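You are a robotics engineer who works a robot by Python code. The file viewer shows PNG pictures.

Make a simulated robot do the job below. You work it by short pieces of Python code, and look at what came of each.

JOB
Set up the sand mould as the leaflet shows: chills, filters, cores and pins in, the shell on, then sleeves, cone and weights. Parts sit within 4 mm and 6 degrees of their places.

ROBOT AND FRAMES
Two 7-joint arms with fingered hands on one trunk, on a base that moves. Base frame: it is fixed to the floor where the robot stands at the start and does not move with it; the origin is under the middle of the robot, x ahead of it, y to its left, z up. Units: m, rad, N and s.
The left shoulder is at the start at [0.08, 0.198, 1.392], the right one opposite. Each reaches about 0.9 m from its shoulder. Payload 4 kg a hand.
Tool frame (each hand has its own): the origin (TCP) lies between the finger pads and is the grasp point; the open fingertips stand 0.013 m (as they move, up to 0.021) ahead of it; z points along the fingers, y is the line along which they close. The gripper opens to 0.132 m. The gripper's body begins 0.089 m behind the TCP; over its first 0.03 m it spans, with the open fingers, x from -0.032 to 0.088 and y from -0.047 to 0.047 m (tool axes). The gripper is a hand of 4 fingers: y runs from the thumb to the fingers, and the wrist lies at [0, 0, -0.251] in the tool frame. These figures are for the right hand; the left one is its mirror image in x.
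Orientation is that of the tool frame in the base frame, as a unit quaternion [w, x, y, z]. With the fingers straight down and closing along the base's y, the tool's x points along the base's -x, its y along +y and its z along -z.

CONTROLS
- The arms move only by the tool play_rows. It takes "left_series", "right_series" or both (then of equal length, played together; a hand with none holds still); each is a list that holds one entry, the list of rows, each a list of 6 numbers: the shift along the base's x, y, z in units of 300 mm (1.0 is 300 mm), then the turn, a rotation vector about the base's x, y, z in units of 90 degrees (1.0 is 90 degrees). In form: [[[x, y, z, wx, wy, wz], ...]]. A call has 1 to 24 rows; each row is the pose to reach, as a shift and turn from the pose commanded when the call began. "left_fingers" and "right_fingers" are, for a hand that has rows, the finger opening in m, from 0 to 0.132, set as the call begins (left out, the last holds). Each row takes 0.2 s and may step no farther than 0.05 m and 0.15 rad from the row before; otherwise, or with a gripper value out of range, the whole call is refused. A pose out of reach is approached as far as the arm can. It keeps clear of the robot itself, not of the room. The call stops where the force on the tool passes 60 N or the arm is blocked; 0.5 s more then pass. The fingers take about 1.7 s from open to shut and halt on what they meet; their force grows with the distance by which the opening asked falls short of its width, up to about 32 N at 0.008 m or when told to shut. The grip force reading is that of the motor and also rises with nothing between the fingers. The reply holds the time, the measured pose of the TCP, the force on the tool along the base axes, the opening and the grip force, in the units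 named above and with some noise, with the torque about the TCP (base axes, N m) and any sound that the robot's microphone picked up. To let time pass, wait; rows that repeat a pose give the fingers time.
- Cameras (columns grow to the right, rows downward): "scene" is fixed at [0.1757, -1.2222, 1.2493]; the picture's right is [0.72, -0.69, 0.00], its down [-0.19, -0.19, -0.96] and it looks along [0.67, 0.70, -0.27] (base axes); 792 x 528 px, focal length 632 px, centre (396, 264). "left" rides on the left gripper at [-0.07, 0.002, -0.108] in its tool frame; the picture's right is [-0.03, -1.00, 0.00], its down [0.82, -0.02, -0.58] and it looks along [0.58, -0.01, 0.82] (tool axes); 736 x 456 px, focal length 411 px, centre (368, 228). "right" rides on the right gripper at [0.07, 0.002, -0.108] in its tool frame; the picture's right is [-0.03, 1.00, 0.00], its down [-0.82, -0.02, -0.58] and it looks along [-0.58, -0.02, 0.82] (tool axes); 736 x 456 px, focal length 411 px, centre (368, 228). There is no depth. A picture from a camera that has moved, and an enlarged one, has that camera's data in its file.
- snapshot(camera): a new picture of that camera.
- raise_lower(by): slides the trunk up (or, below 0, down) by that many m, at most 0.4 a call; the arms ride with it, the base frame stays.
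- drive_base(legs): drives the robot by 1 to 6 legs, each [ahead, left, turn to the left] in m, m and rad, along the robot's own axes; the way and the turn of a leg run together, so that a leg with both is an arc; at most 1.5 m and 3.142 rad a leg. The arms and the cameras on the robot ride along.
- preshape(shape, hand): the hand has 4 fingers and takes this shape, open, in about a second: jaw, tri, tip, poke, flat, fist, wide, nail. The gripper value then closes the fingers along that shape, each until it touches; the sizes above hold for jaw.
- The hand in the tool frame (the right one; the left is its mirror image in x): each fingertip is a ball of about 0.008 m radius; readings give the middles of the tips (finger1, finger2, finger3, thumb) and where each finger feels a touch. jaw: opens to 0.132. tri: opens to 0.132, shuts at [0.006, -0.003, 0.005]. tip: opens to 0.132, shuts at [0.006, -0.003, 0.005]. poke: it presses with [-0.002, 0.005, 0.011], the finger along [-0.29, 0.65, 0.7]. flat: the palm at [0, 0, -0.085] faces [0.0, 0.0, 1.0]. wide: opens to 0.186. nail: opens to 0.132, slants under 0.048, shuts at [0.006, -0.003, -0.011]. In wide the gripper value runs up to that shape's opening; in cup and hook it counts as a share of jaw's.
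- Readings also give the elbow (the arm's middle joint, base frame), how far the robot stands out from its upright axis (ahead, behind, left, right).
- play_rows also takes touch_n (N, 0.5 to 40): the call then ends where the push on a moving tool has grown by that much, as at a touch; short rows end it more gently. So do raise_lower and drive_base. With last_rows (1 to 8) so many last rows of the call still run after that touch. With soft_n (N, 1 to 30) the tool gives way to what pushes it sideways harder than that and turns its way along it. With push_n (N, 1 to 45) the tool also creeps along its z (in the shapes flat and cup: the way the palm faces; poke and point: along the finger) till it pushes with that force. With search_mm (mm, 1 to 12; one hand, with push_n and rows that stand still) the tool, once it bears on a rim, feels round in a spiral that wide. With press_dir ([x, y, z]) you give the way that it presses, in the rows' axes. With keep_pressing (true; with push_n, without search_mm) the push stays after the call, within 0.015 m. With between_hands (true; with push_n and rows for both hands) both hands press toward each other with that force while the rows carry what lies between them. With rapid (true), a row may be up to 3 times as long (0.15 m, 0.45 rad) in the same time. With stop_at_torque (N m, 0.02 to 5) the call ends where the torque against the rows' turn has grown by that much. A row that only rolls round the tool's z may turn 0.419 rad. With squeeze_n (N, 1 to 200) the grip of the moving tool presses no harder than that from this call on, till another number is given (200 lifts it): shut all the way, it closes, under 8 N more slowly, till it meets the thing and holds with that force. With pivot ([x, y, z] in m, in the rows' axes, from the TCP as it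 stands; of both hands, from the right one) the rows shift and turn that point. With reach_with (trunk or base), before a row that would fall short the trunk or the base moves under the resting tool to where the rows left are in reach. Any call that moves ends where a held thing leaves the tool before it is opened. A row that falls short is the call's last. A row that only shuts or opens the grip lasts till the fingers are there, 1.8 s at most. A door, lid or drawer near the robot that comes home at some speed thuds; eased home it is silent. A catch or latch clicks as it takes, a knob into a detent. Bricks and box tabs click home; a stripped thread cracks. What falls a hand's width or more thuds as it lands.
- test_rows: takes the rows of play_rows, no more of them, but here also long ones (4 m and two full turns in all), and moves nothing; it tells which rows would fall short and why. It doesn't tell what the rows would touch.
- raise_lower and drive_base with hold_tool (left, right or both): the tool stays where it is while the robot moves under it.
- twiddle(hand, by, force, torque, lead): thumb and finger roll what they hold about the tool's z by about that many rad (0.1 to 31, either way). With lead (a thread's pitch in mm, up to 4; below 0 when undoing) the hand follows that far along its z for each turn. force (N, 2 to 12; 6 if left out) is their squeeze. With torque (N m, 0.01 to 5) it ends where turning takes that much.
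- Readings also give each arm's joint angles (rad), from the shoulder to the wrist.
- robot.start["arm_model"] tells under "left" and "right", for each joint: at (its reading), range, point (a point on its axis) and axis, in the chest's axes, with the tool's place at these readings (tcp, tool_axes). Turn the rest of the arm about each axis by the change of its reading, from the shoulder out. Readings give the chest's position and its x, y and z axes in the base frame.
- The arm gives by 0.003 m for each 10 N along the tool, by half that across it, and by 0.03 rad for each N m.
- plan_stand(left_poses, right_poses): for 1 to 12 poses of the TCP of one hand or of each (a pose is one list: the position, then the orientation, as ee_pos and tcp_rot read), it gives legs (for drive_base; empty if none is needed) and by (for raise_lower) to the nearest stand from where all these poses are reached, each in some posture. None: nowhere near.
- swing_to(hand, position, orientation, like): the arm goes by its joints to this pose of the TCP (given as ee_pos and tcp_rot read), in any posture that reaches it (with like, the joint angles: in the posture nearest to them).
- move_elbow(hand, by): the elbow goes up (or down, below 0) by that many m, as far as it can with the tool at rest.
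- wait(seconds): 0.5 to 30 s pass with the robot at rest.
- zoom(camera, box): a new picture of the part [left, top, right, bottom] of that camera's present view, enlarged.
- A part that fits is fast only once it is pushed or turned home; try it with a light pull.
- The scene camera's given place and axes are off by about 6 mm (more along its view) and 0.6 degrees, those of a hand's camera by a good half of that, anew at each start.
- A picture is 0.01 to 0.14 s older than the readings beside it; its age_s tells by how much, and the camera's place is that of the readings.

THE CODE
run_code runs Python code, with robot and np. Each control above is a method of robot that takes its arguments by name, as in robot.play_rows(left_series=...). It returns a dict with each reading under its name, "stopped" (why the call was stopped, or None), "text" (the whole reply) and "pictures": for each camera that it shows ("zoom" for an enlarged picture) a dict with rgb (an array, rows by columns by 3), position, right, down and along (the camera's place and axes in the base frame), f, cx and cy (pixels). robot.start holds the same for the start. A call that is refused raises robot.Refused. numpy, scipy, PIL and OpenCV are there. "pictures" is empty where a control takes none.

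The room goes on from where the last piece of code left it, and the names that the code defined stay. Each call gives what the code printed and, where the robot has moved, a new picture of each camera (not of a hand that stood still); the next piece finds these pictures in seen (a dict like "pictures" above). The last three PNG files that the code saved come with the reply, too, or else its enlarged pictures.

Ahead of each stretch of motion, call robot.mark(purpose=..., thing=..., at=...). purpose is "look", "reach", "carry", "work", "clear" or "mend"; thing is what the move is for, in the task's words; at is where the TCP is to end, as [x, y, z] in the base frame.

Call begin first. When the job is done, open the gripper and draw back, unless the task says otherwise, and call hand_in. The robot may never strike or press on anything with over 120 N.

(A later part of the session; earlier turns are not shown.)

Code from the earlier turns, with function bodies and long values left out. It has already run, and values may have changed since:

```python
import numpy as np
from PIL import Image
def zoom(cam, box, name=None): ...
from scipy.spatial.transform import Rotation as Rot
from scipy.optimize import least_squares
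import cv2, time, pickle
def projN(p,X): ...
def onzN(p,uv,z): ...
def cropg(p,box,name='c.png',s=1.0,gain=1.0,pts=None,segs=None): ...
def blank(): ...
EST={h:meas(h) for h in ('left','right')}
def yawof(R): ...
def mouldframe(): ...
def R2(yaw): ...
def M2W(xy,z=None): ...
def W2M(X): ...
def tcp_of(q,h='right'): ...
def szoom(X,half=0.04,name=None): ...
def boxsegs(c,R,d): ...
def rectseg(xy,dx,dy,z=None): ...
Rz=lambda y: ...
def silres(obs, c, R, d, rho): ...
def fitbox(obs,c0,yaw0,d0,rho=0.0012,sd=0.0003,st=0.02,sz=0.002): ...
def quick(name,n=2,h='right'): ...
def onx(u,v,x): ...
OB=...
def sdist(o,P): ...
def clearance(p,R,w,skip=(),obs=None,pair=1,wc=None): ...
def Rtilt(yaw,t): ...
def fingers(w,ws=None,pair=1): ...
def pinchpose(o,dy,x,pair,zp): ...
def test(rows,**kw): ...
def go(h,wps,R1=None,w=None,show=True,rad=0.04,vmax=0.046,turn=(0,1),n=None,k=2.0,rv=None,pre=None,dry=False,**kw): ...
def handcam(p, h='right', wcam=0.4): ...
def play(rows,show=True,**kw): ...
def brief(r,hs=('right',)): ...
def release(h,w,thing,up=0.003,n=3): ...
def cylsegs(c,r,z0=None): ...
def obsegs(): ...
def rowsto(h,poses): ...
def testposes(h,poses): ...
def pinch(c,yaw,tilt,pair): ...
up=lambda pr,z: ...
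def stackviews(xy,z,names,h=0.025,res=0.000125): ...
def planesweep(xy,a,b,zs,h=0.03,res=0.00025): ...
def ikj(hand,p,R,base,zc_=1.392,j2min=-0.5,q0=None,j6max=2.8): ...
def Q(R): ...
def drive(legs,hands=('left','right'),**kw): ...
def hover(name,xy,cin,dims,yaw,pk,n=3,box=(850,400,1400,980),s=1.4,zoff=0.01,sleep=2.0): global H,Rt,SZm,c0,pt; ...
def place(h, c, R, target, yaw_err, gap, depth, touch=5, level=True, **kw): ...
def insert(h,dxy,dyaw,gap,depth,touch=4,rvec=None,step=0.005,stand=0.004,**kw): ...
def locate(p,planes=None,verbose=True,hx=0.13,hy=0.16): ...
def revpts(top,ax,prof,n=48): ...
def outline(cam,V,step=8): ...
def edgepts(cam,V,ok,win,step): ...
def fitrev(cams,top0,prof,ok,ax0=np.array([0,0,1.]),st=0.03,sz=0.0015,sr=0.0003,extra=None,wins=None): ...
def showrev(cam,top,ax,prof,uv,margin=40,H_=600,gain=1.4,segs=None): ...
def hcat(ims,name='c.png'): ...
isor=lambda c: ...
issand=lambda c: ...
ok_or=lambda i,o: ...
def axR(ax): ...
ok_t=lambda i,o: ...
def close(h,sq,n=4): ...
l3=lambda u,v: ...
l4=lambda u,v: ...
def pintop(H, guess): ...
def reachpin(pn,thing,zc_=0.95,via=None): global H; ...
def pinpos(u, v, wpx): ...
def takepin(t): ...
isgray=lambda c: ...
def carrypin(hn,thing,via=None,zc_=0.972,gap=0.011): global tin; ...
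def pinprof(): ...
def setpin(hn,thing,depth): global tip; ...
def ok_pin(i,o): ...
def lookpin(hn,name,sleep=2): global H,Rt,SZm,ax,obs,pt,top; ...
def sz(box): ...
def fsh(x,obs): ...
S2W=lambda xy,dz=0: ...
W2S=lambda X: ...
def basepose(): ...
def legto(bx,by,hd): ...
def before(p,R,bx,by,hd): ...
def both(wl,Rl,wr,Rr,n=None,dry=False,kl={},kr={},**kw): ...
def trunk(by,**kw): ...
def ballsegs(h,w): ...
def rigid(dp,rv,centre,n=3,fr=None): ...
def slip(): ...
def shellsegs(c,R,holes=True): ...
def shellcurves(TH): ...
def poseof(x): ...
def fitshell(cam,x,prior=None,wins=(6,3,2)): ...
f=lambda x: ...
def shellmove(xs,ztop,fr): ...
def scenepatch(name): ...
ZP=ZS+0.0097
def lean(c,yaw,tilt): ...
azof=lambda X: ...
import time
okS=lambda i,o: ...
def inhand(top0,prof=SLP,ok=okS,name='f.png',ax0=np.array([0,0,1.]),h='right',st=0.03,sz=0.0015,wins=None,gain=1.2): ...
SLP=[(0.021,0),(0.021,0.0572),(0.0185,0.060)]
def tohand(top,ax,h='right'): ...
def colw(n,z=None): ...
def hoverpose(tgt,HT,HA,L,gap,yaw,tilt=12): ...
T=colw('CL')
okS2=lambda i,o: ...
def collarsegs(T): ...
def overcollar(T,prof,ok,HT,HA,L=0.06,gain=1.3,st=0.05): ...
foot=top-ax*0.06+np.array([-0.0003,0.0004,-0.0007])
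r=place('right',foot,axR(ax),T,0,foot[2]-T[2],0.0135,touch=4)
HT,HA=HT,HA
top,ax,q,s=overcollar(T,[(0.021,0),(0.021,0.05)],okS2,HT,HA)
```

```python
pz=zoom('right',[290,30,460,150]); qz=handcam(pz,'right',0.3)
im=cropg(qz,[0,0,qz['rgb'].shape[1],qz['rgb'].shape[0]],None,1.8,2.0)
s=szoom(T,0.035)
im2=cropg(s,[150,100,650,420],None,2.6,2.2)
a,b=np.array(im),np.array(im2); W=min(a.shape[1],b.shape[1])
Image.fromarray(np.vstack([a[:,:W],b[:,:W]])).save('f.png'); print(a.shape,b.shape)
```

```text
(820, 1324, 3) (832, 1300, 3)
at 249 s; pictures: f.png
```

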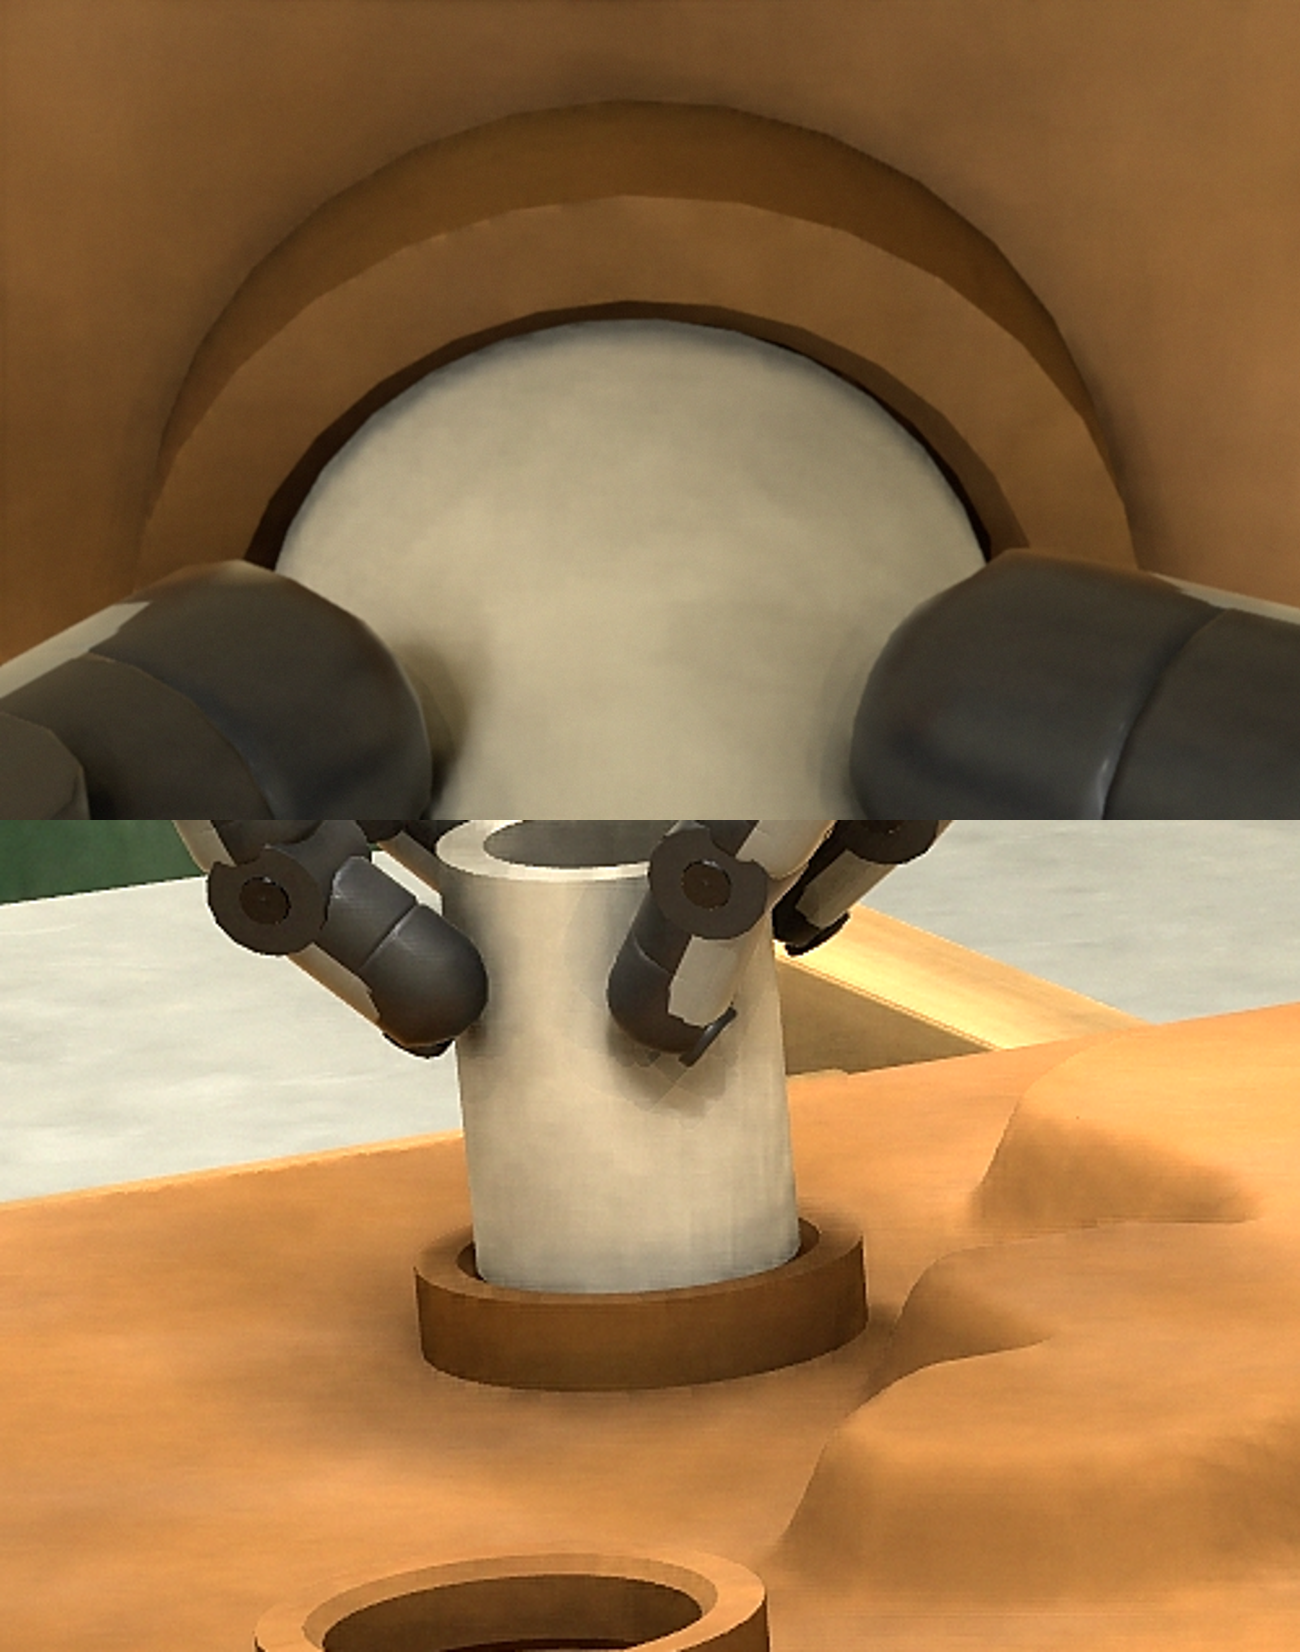

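```python
def ringpts(cam,c,r,a0,a1,sign,win,n=50):
    # edge points near a circle, along the picture's normal; sign>0: brighter outward
    a=np.radians(np.linspace(a0,a1,n)); X=np.c_[c[0]+r*np.cos(a),c[1]+r*np.sin(a),np.full(n,c[2])]
    P=projN(cam,X); Tn=np.gradient(P,axis=0); N=np.c_[Tn[:,1],-Tn[:,0]]; N/=np.linalg.norm(N,axis=1)[:,None]
    cc=projN(cam,np.array(c)); N*=np.sign(((P-cc)*N).sum(1))[:,None]
    img=cv2.GaussianBlur(np.log(cam['rgb'].astype(np.float32)[...,0]+8),(0,0),1.0)
    t=np.arange(-win,win+0.01,0.5); G=(P[:,None]+t[None,:,None]*N[:,None]-0.5).astype(np.float32)
    pr=cv2.remap(img,G[...,0],G[...,1],cv2.INTER_LINEAR); d=sign*(pr[:,2:]-pr[:,:-2]); k=d.argmax(1)
    good=(d.max(1)>0.01)&(k>0)&(k<d.shape[1]-1)
    return (P+t[k+1][:,None]*N)[good]
def fitcollar(q,T,d0=(0,0),span=62,rings=((0.029,0,-1),(0.0235,0,1)),wins=(0.0022,0.001,0.0006)):
    az=np.degrees(np.arctan2(*(q['position']-T)[:2][::-1])); sc=q['f']/((T-q['position'])@q['along']); d=np.array(d0,float)
    for wm in wins:
        obs=[(r,dz,ringpts(q,T+[d[0],d[1],dz],r,az-span,az+span,sg,wm*sc)) for r,dz,sg in rings]
        def f(d):
            out=[]
            for r,dz,uv in obs:
                X=onzN(q,uv,T[2]+dz); out.append((np.linalg.norm(X[:,:2]-T[:2]-d,axis=1)-r)/0.0002)
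            return np.concatenate(out)
        d=least_squares(f,d,x_scale=0.001,loss='cauchy').x
    print('collar seen at offset',d.round(4),'n',[len(o[2]) for o in obs],'res',np.median(np.abs(f(d))).round(2)); return d,obs
d,ob=fitcollar(qz,T,(0.002,0.002))
from PIL import ImageDraw
im=cropg(qz,[0,0,736,456],None,1.8,2.0,segs=collarsegs(T+np.r_[d,0])); dr=ImageDraw.Draw(im)
for o in ob:
    for u,v in o[2]*1.8: dr.ellipse([u-2,v-2,u+2,v+2],fill=(255,0,255))
im.save('g.png')
q2=dict(q); q2['position']=q['position']-np.r_[d,0]
top,ax,obs=fitrev([q2,szoom(T+[0,0,0.03],0.05)],top,[(0.021,0),(0.021,0.0572)],okS2,ax0=ax,st=0.05,sz=0.002,wins=(0.003,0.001,0.001))
print(top-ax*0.06-T)
```

```text
collar seen at offset [0.0009 0.0029] n [50, 50] res 0.27
rev top [ 0.7657 -0.0406  0.9645] ax [-0.028 -0.036  0.999] dr -0.0001 n [98, 115] res 0.03
[-0.0007 -0.0012 -0.0026]
at 249 s; pictures: g.png
```

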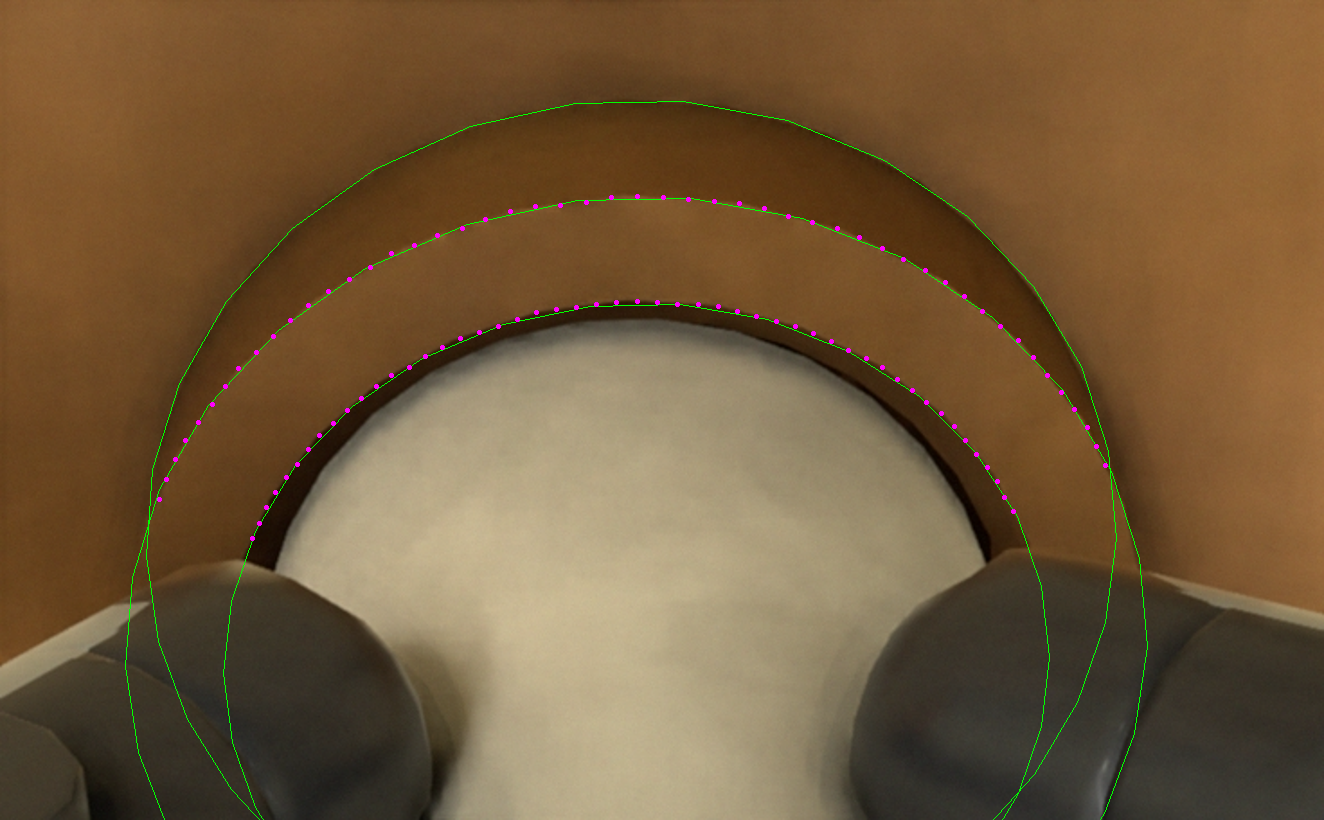

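```python
def seat(h,foot,ax,T,d,zseat,touch=5,over=0.0015,step=0.004):
    # foot, T in the true frame; d = offset of the estimated frame
    p0,R0_=EST[h]; c=foot+np.r_[d,0]; D=Rot.align_vectors([[0,0,1]],[ax])[0]; c1=p0+D.apply(c-p0)
    dxy=np.r_[(T+np.r_[d,0]-c1)[:2],0]; rv=D.as_rotvec(); dz0=c[2]-c1[2]
    gap=c[2]-T[2]; tot=c[2]-zseat+over
    zs=[max(0.0003,(gap-0.001)*0.5),gap-0.001] if gap>0.005 else [0.0003]
    n=int(np.ceil((tot-zs[-1])/step)); zs+=list(np.linspace(zs[-1],tot,n+1)[1:])
    rows=np.array([np.r_[(dxy+[0,0,dz0-z])/0.3,rv/(np.pi/2)] for z in zs])
    r=play({h:rows},touch_n=touch); print('rows',len(rows),'went down',round(p0[2]+dz0-EST[h][0][2],4),'of',round(tot,4)); return r
HT,HA=tohand(top+np.r_[d,0],ax)
r=seat('right',top-ax*0.06,ax,T,d,ZP,touch=5)
```

```text
t 250.4 stopped: None
right [ 0.7677 -0.036   0.9453] est [ 0.7672 -0.0357  0.9446] yaw 40.4 zax [ 0.097  0.099 -0.99 ] F [-0.8, -1.0, 3.2]  T [0.04, -0.04, 0.02] w 0.0238 gf 13.4
 touch [[0.0142, 0.0132, 0.0057], [-0.0154, 0.0153, 0.0038], [-0.0155, -0.0159, 0.004], [0.0148, -0.0138, 0.0045]]
rows 4 went down 0.0106 of 0.0109
at 250 s; pictures: scene, right
```

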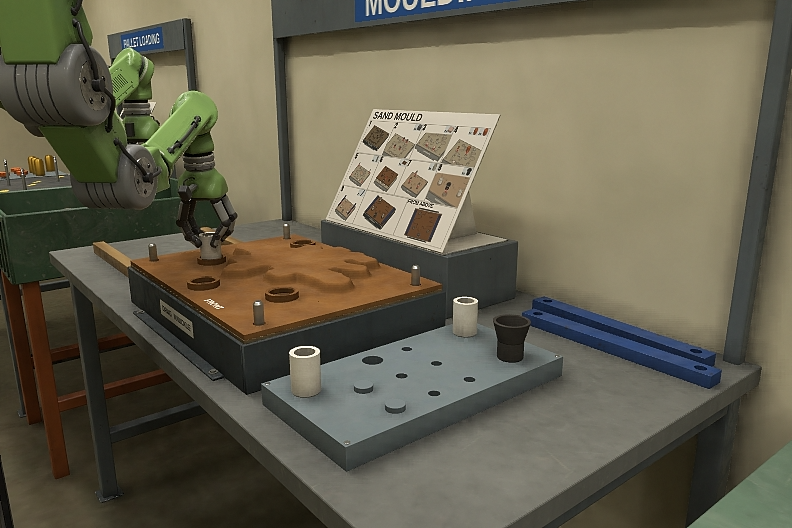

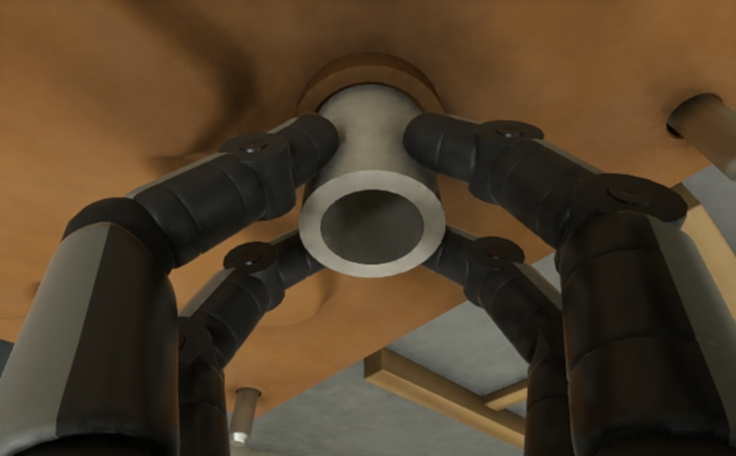

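```python
def measure_at(T,prof,ok,HT,HA,L=0.06,gain=1.3,st=0.05,d0=(0,0),span=62,show=True):
    p=robot.snapshot(camera='right')['pictures']['right']; q=handcam(p,'right',0.3); s=szoom(T+[0,0,0.03],0.05)
    uv=projN(q,T); pz=zoom('right',[uv[0]-110,max(0,uv[1]-85),uv[0]+110,max(0,uv[1]-85)+136]); qz=dict(q); 
    qz.update(rgb=pz['rgb'],f=pz['f'],cx=pz['cx'],cy=pz['cy'])
    qz=handcam(pz,'right',0.3); qz.update({k:q[k] for k in ('position','right','down','along')})
    d,ob=fitcollar(qz,T,d0,span=span,wins=(0.0028,0.001,0.0006))
    q2=dict(q); q2['position']=q['position']-np.r_[d,0]; qz2=dict(qz); qz2['position']=q2['position']
    pe,Re=EST['right']; top0=pe+Re@HT-np.r_[d,0]; ax0=Re@HA
    top,ax,obs=fitrev([q2,s],top0,prof,ok,ax0=ax0,st=st,sz=0.002,wins=(0.003,0.0015,0.001))
    ims=[showrev(c,top,ax,prof,o[1],segs=collarsegs(T),H_=800,gain=gain) for c,o in zip((q2,s),obs)]
    Image.fromarray(np.hstack([i[:min(j.shape[0] for j in ims)] for i in ims])).save('f.png')
    print('foot minus target',top-ax*L-T,'foot over plate',round((top-ax*L)[2]-ZP,4),'tilt',np.degrees(np.arccos(ax[2])).round(1)); return top,ax,d
top,ax,d=measure_at(T,[(0.021,0),(0.021,0.048)],okS2,HT,HA,d0=(0.001,0.002))
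```

```text
collar seen at offset [0.0009 0.0024] n [50, 49] res 0.26
rev top [ 0.767  -0.0385  0.9549] ax [-0.004 -0.012  1.   ] dr 0.0002 n [90, 112] res 0.35
foot minus target [-0.0008 -0.0006 -0.0122] foot over plate -0.0002 tilt 0.7
at 250 s; pictures: f.png
```

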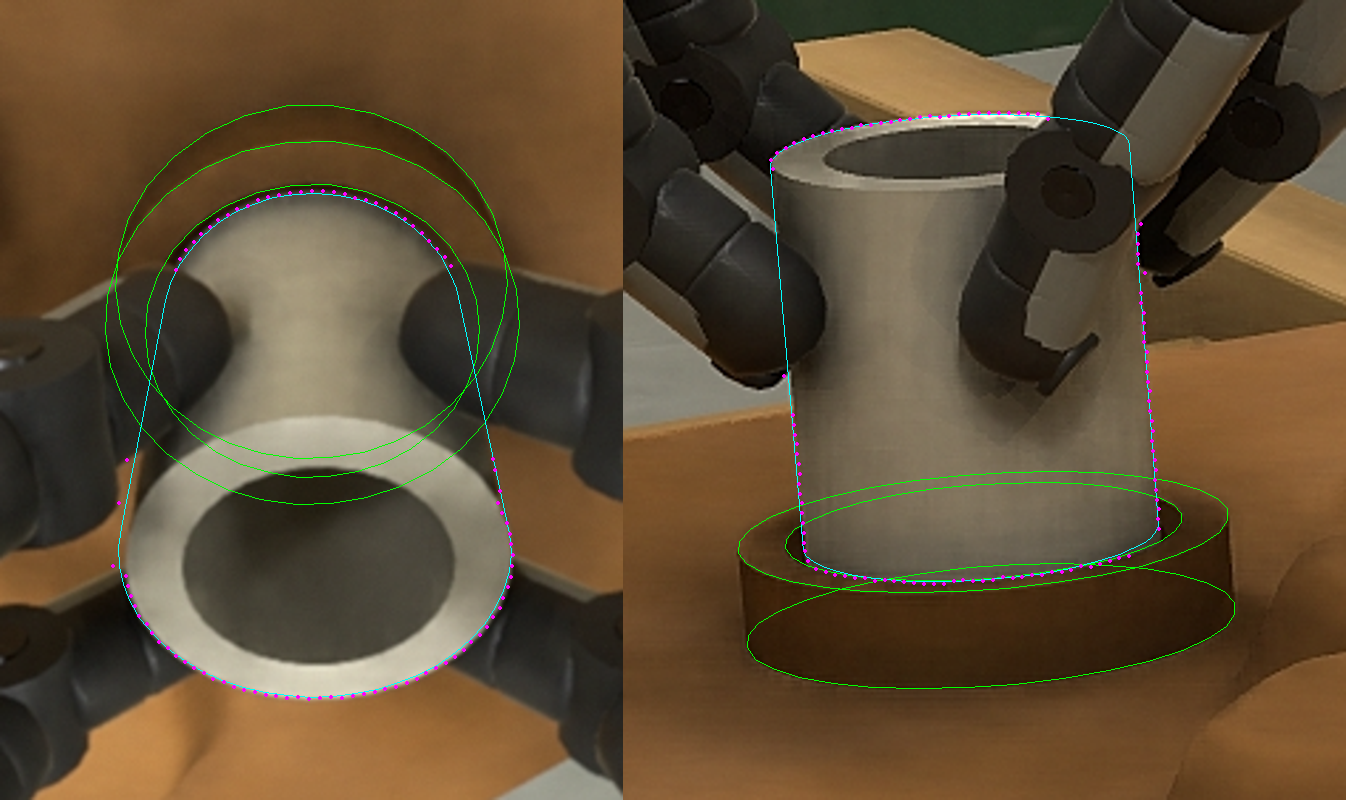

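```python
s=szoom(OB['sl3'][1]-[0,0,0.03],0.045)
t3,a3,o3=fitrev([s],OB['sl3'][1]*[1,1,0]+[0,0,0.8938],[(0.021,0),(0.021,0.0572)],okS,st=0.002,sz=0.0001)
s=szoom(OB['sl1'][1]-[0,0,0.03],0.045)
t1,a1,o1=fitrev([s],OB['sl1'][1]*[1,1,0]+[0,0,0.8938],[(0.021,0),(0.021,0.0572)],okS,st=0.002,sz=0.0001)
blank()
X3=0.5*(t3+OB['sl3'][1]); X3[2]=0.894
g,gR=lean(X3-[0,0,0.015],azof(X3),12); g=g-gR[:,0]*0.001; print(g,azof(X3))
p0=EST['right'][0]
wps=[p0+[0,0,0.05],np.array([0.85,-0.25,1.0]),g+[-0.004,0.01,0.09],g+[0,0,0.04],g]
go('right',wps,gR,rad=0.05,turn=(0.08,0.85),dry=True)
```

```text
rev top [ 0.9624 -0.5688  0.8938] ax [-0.037 -0.031  0.999] dr 0.0001 n [168] res 0.24
rev top [ 0.6339 -0.556   0.8938] ax [-0.001 -0.001  1.   ] dr 0.0002 n [170] res 0.23
[ 0.9625 -0.5672  0.8841] -23.49374854848211
rows 17 ok True
at 250 s; pictures: scene, z.png
```

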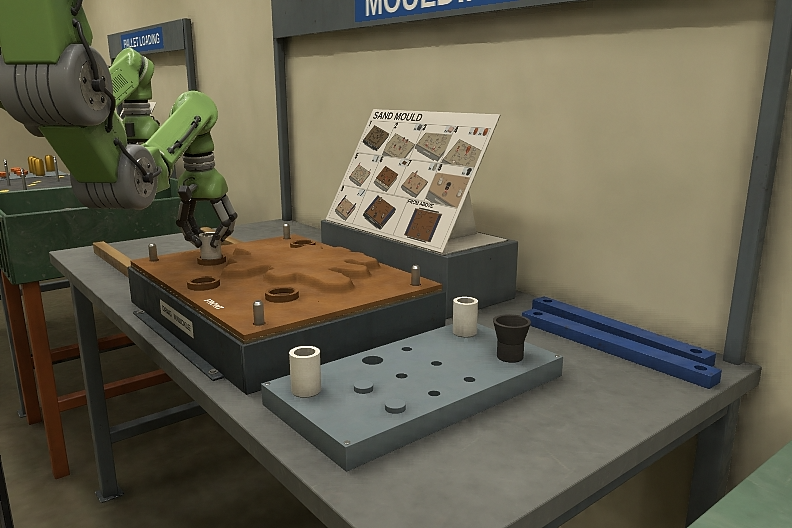

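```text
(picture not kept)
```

```python
r=release('right',0.054,'first sleeve',up=0.002,n=2)
p0=EST['right'][0]
wps=[p0+[0,0,0.06],np.array([0.85,-0.25,1.003]),g+[-0.004,0.01,0.095],g+[0,0,0.045],g]
robot.mark(purpose='reach',thing='second sleeve',at=g.tolist())
r=go('right',wps,gR,rad=0.05,turn=(0.08,0.85))
time.sleep(1.0)
top,ax,q=inhand(X3,SLP)
```

```text
t 256.1 stopped: None
right [ 0.9622 -0.5685  0.8832] est [ 0.9624 -0.5676  0.8838] yaw -23.3 zax [ 0.189 -0.09  -0.978] F [0.1, -0.1, -0.1]  T [-0.01, -0.02, 0.01] w 0.0537 gf 0.0
rev top [ 0.9628 -0.5647  0.8957] ax [ 0.009 -0.004  1.   ] dr -0.0002 n [140] res 0.04
tool frame top [-0.0017  0.0027 -0.0118] ax [-0.218 -0.004 -0.976]
at 256 s; pictures: scene, right, f.png
```

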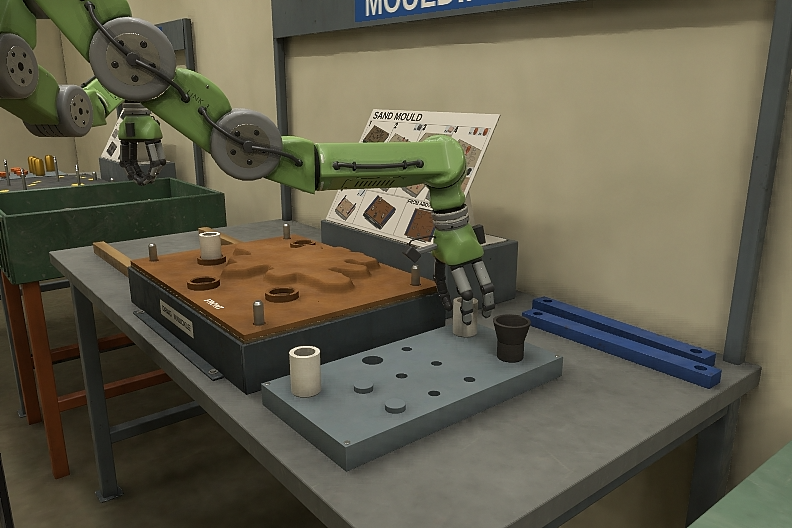

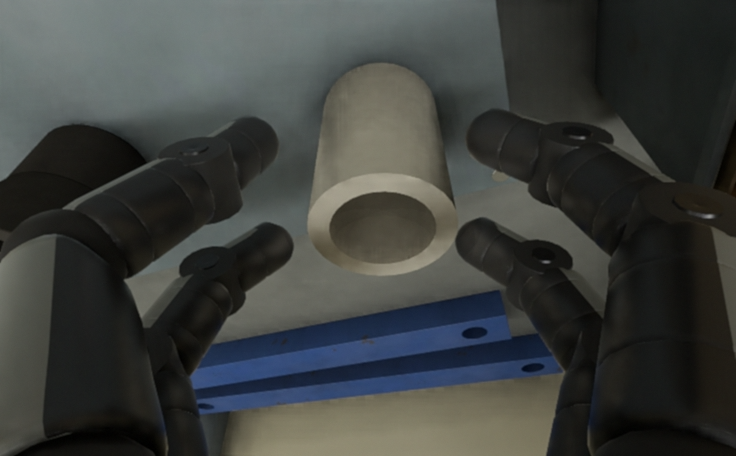

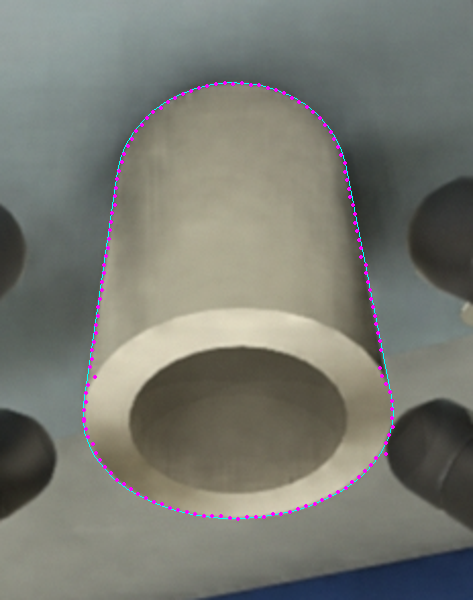

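```python
QW1=handcam(robot.snapshot(camera='right')['pictures']['right'],'right',0.3); QW1d=top-X3
def close_on(h,top,ax,sq=14,n=4,depth=None):
    pe,Re=EST[h]; t=Re.T@(top-pe); a=Re.T@ax
    c=t+a*((0.0045-t[2])/a[2]); sh=Re@np.array([c[0]+0.0015,c[1],0]); sh[2]=0; print('shift',sh)
    rows=np.array([np.r_[sh*min(1,(i+1)/1.5)/0.3,0,0,0] for i in range(n)])
    r=play({h:rows},show=False,**{h+'_fingers':0.0},squeeze_n=sq)
    if r[h+'_finger_force']<0.55*sq: r=close(h,sq,3)
    else: brief(r,(h,))
    return r
r=close_on('right',top,ax)
top,ax,q=inhand(top,SLP,st=0.05,sz=0.0005)
HT,HA=tohand(top,ax)
```

```text
shift [-0.0019  0.0039  0.    ]
t 258.5 stopped: None
right [ 0.9599 -0.5645  0.8838] est [ 0.9602 -0.5641  0.8839] yaw -23.3 zax [ 0.189 -0.09  -0.978] F [0.3, -0.3, -1.3] [-0.2, -0.1, 0.48] T [0.01, -0.01, 0.01] w 0.0236 gf 11.1
 touch [[0.0141, 0.0135, 0.0063], [-0.0151, 0.0164, 0.0041], [-0.0155, -0.0161, 0.0038], [0.0147, -0.0128, 0.005]]
[[0.0175, 0.0167, 0.0042], [-0.0185, 0.0194, 0.0047], [-0.0182, -0.0197, 0.0044], [0.0181, -0.0158, 0.0041]]
rev top [ 0.9628 -0.5649  0.8957] ax [-0.008  0.014  1.   ] dr -0.0001 n [108] res 0.05
tool frame top [-0.0051  0.0003 -0.011 ] ax [-0.197  0.003 -0.98 ]
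at 258 s; pictures: scene, right, f.png
```

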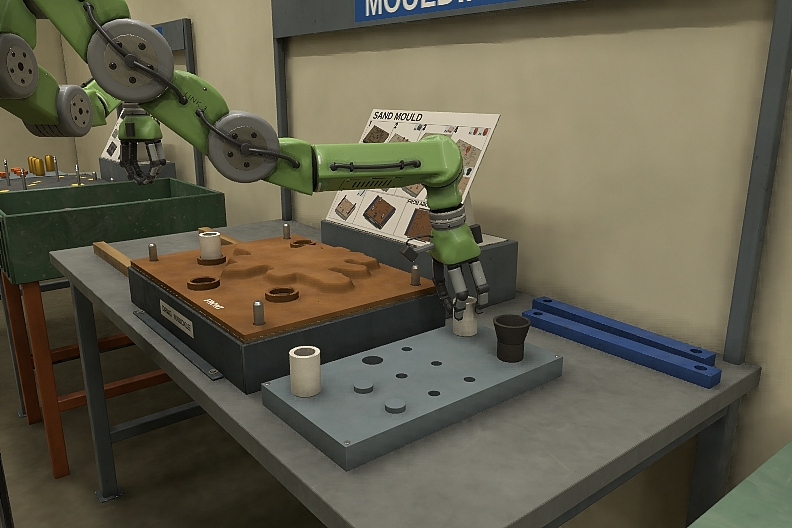

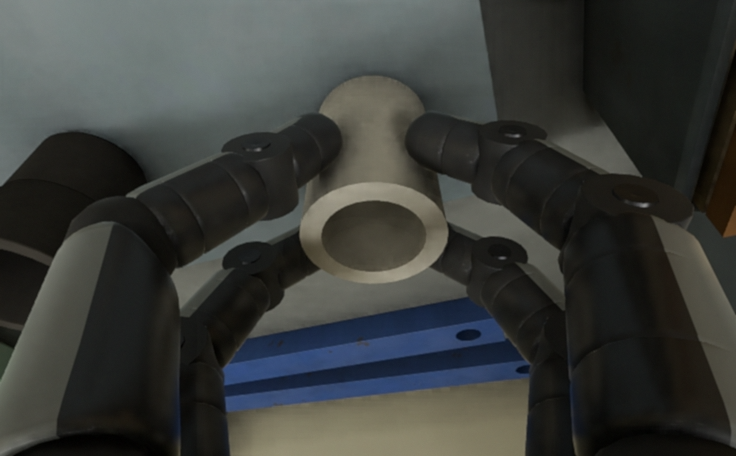

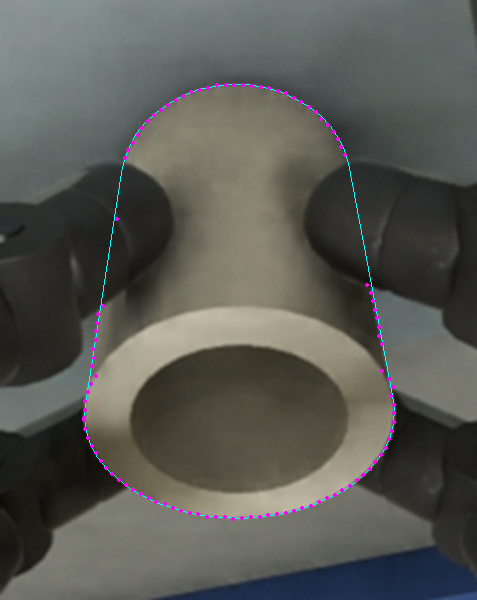

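```python
T=colw('CF'); hp,hR=hoverpose(T+[0.0005,0.002,0],HT,HA,0.06,0.011,azof(T)); print(T,hp,yawof(hR),hR[:,2])
p0=EST['right'][0]
wps=[p0+[-0.003,0.0,0.11],np.array([0.925,-0.40,1.005]),hp+[-0.005,-0.02,0.032],hp]
robot.mark(purpose='carry',thing='second sleeve',at=(hp-[0,0,0.023]).tolist())
r=go('right',wps,hR,rad=0.06,turn=(0.1,0.92))
time.sleep(1.8)
top,ax,d=measure_at(T,SLP,okS2,HT,HA,d0=(0.0005,0.002))
```

```text
[ 0.9815 -0.0647  0.9071] [ 0.9795 -0.0641  0.9663] 25.580402737988564 [ 0.1762  0.0874 -0.9805]
t 262.7 stopped: None
right [ 0.9805 -0.0638  0.9674] est [ 0.9798 -0.064   0.9666] yaw 25.2 zax [ 0.172  0.089 -0.981] F [0.3, 0.2, -0.4]  T [0.0, 0.0, -0.01] w 0.0225 gf 14.2
 touch [[0.0136, 0.0141, 0.0082], [-0.0164, 0.0163, 0.0041], [-0.0161, -0.0164, 0.0043], [0.0148, -0.0124, 0.0054]]
collar seen at offset [-0.      0.0024] n [50, 50] res 0.28
rev top [ 0.9812 -0.0655  0.9807] ax [-0.02   0.003  1.   ] dr -0.0009 n [89, 51] res 0.43
foot minus target [ 0.0009 -0.0011  0.0136] foot over plate 0.0256 tilt 1.2
at 263 s; pictures: scene, right, f.png
```

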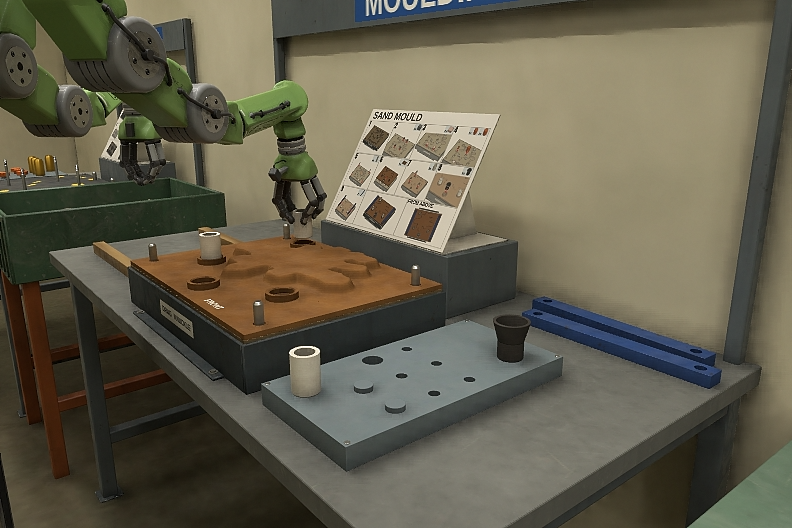

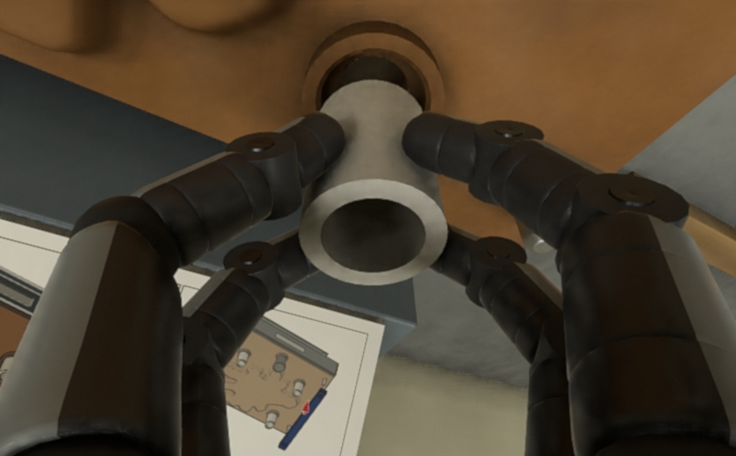

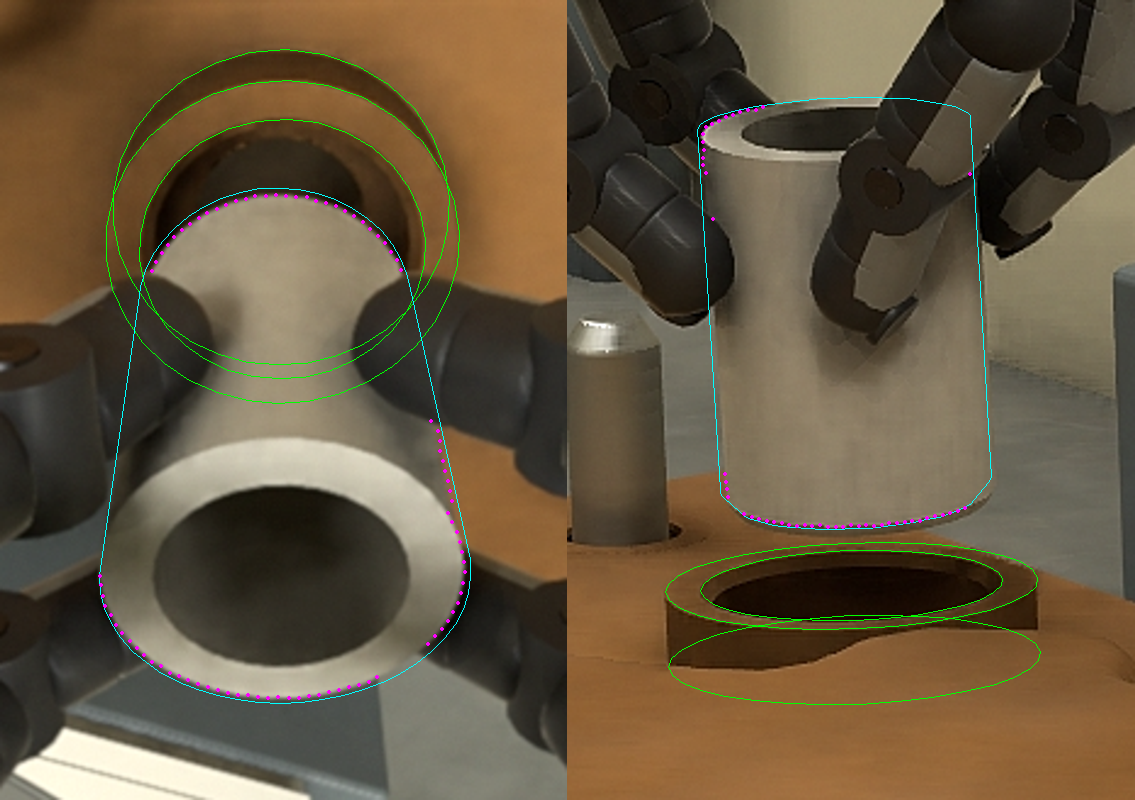

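```python
SLP2=[(0.021,0),(0.021,0.0572)]
okS3=lambda i,o: i.sum()>130 and ((i[2]/(i[0]+1)-o[2]/(o[0]+1)>0.12) or (i.sum()-o.sum()>25))
top,ax,d=measure_at(T,SLP2,okS3,HT,HA,d0=d)
```

```text
collar seen at offset [-0.      0.0024] n [50, 50] res 0.28
rev top [ 0.9818 -0.0658  0.9791] ax [-0.039 -0.019  0.999] dr -0.0001 n [96, 63] res 0.22
foot minus target [0.0026 0.0001 0.012 ] foot over plate 0.024 tilt 2.5
at 263 s; pictures: f.png
```

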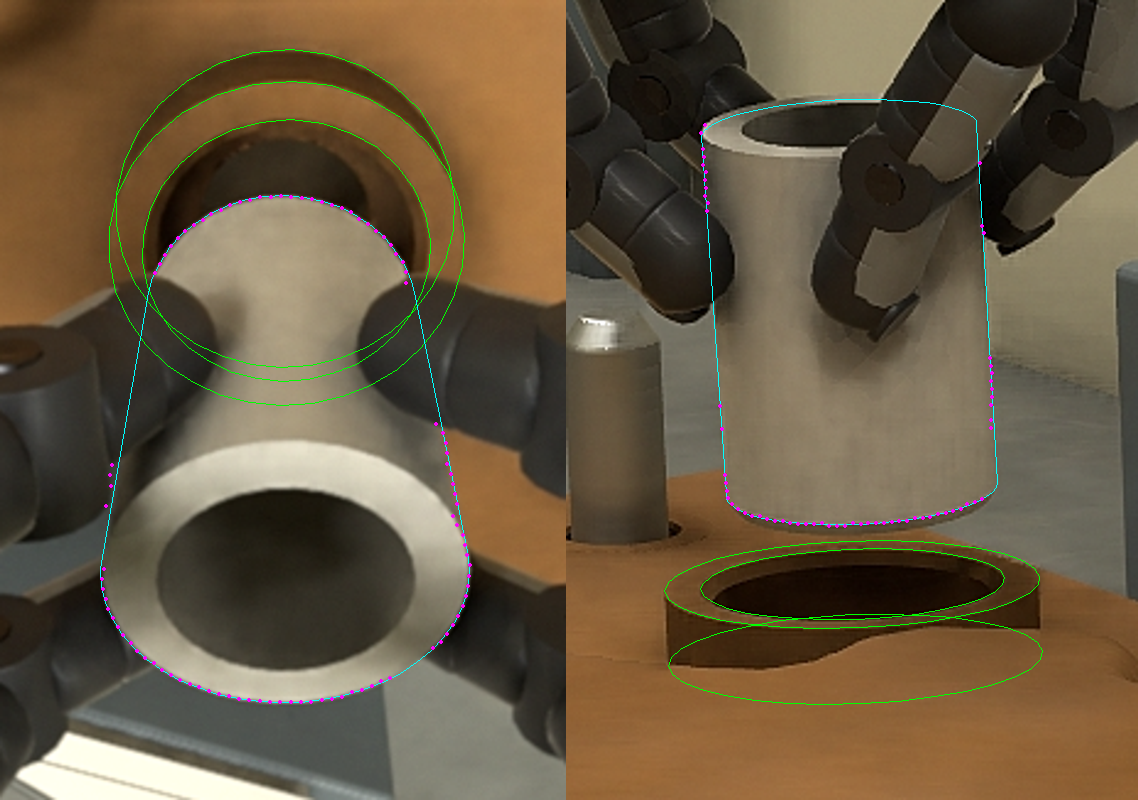

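```python
HT,HA=tohand(top+np.r_[d,0],ax)
r=seat('right',top-ax*0.06+[-0.0002,0,0],ax,T,d,ZP,touch=6)
top,ax,d=measure_at(T,[(0.021,0),(0.021,0.048)],okS3,HT,HA,d0=d)
```

```text
t 264.4 stopped: None
right [ 0.9809 -0.0612  0.9428] est [ 0.9798 -0.0626  0.9417] yaw 25.1 zax [ 0.139  0.066 -0.988] F [0.3, -1.7, 5.0]  T [-0.03, 0.04, 0.04] w 0.0224 gf 14.3
 touch [[0.014, 0.0134, 0.0079], [-0.0162, 0.016, 0.0048], [-0.0168, -0.0175, 0.0045], [0.0162, -0.0119, 0.0052]]
rows 6 went down 0.0251 of 0.0255
collar seen at offset [0.0016 0.002 ] n [49, 46] res 0.48
rev top [ 0.9812 -0.064   0.9541] ax [0.013 0.017 1.   ] dr 0.0002 n [94, 66] res 0.38
foot minus target [-0.0011 -0.0004 -0.013 ] foot over plate -0.001 tilt 1.2
at 264 s; pictures: scene, right, f.png
```

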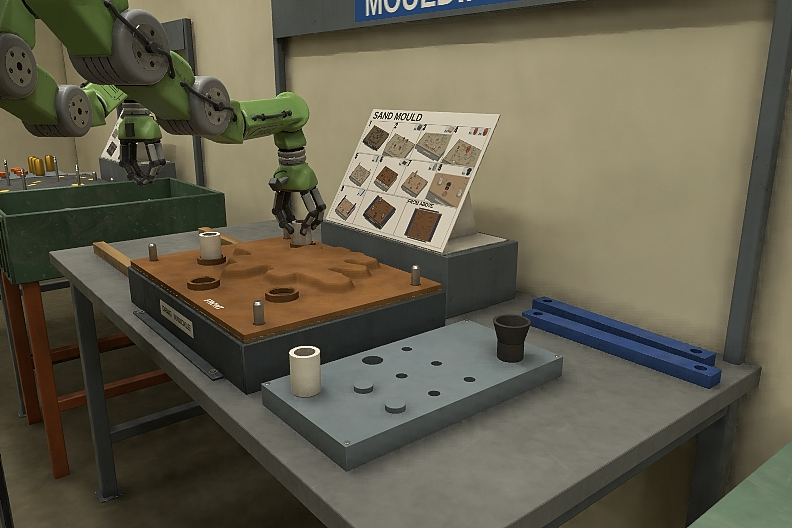

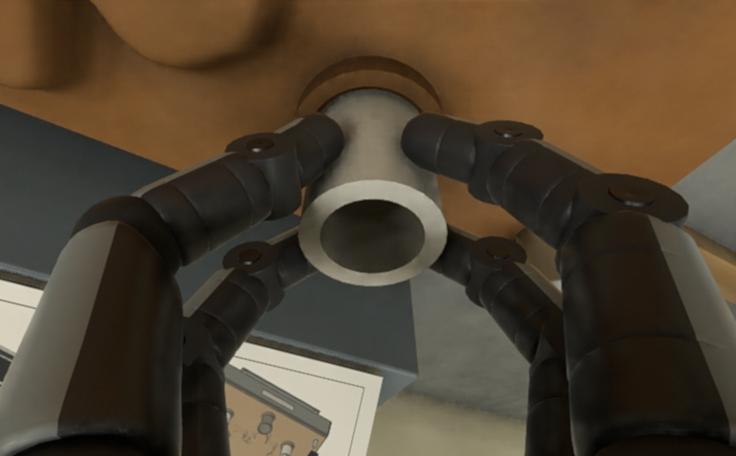

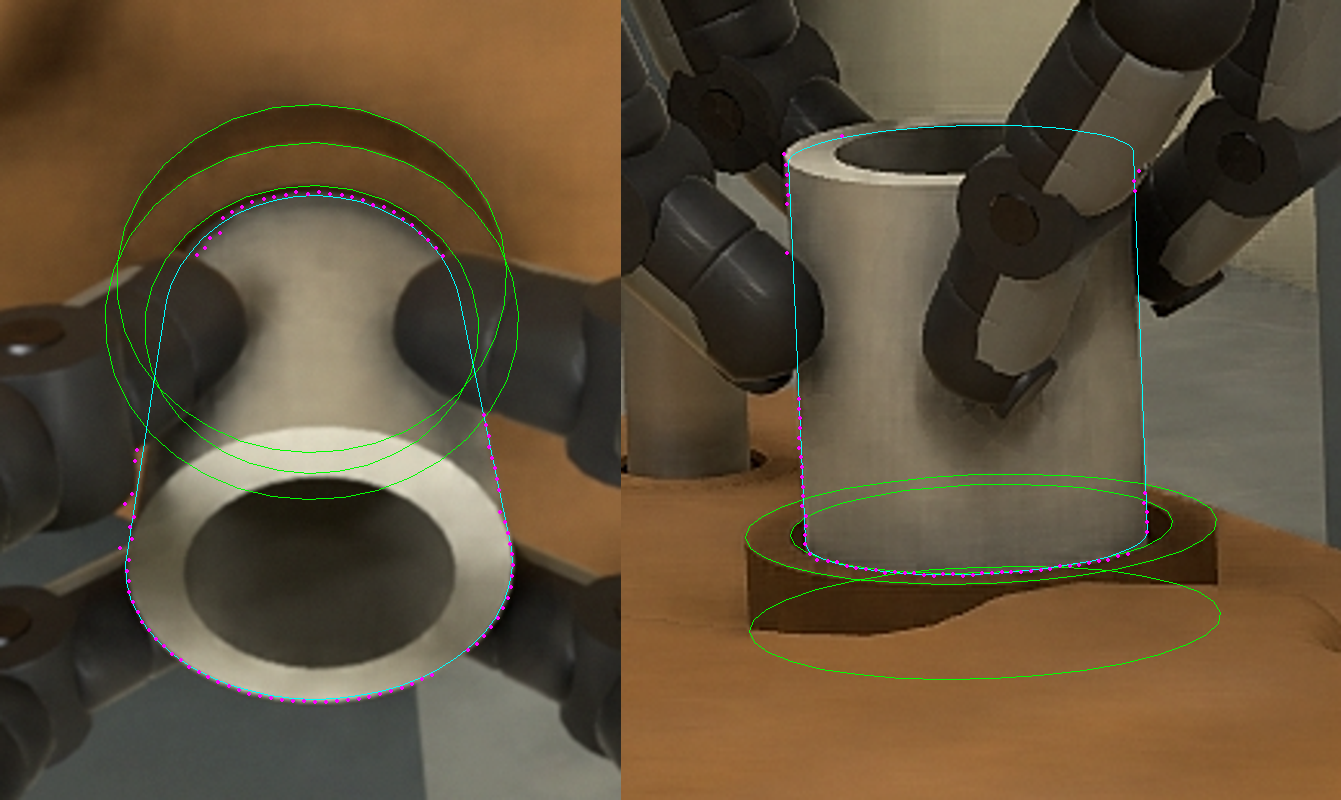

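```python
X1=np.array([0.6336,-0.5545,0.894])
g,gR=lean(X1-[0,0,0.015],azof(X1),12); g=g+gR[:,0]*0.0015; print(g,azof(X1))
p0=EST['right'][0]
def mk(p0): return [p0+[0,0,0.062],np.array([0.79,-0.36,1.003]),g+[0.012,0.012,0.095],g+[0,0,0.045],g]
go('right',mk(p0),gR,rad=0.05,turn=(0.08,0.85),dry=True)
r=release('right',0.054,'second sleeve',up=0.002,n=2)
robot.mark(purpose='reach',thing='third sleeve',at=g.tolist())
r=go('right',mk(EST['right'][0]),gR,rad=0.05,turn=(0.08,0.85))
time.sleep(1.0)
top,ax,q=inhand(X1,SLP)
```

```text
[ 0.6319 -0.5527  0.8836] -46.42589127978441
rows 18 ok True
t 269.4 stopped: None
right [ 0.6277 -0.5563  0.8842] est [ 0.6277 -0.5563  0.8842] yaw -46.3 zax [ 0.14  -0.142 -0.98 ] F [0.6, 0.3, -0.1]  T [0.0, 0.0, 0.01] w 0.0551 gf 0.1
rev top [ 0.6333 -0.5543  0.8942] ax [ 0.013 -0.004  1.   ] dr -0.0002 n [139] res 0.07
tool frame top [-0.0044  0.0055 -0.0093] ax [-0.212  0.01  -0.977]
at 269 s; pictures: scene, right, f.png
```

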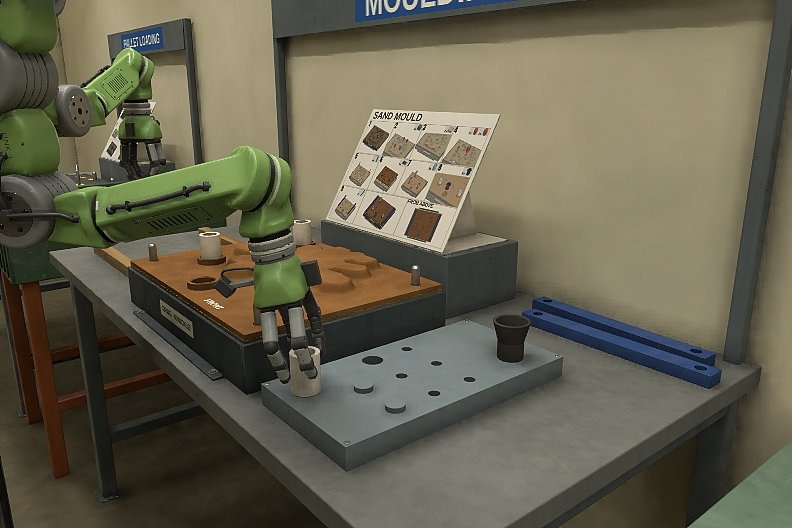

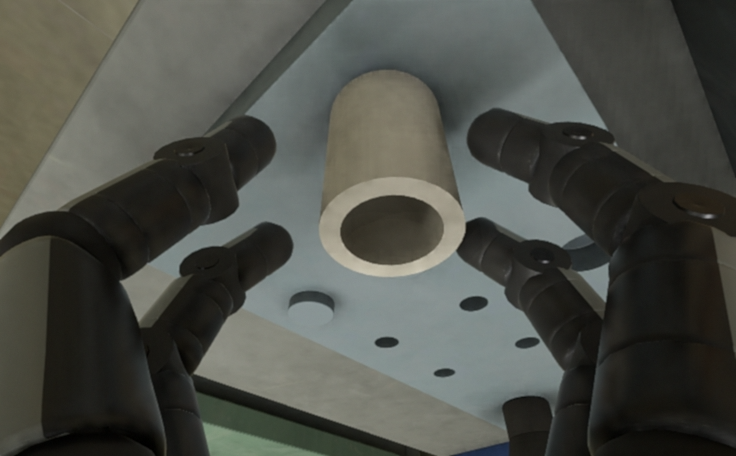

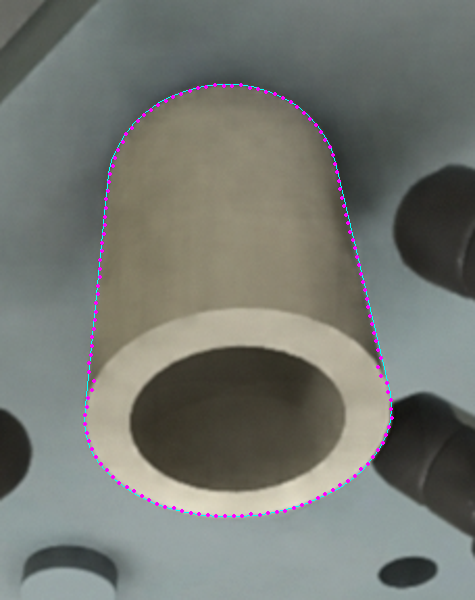

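```python
r=close_on('right',top,ax,n=5)
top,ax,q=inhand(top,SLP,st=0.05,sz=0.0005)
HT,HA=tohand(top,ax)
```

```text
shift [0.0038 0.0038 0.    ]
t 271.5 stopped: None
right [ 0.6321 -0.5497  0.8838] est [ 0.6317 -0.5517  0.8841] yaw -46.2 zax [ 0.145 -0.142 -0.979] F [-0.8, 0.3, 0.2] [-0.14, 0.09, 0.16] T [0.02, 0.01, -0.01] w 0.0259 gf 11.1
 touch [[0.0145, 0.0149, 0.005], [-0.0139, 0.0118, 0.0024], [-0.0149, -0.014, 0.0042], [0.0167, -0.0163, 0.0051]]
rev top [ 0.6312 -0.5528  0.8945] ax [-0.025  0.016  1.   ] dr 0.0003 n [116] res 0.11
tool frame top [-0.0026 -0.001  -0.0101] ax [-0.173 -0.002 -0.985]
at 272 s; pictures: scene, right, f.png
```

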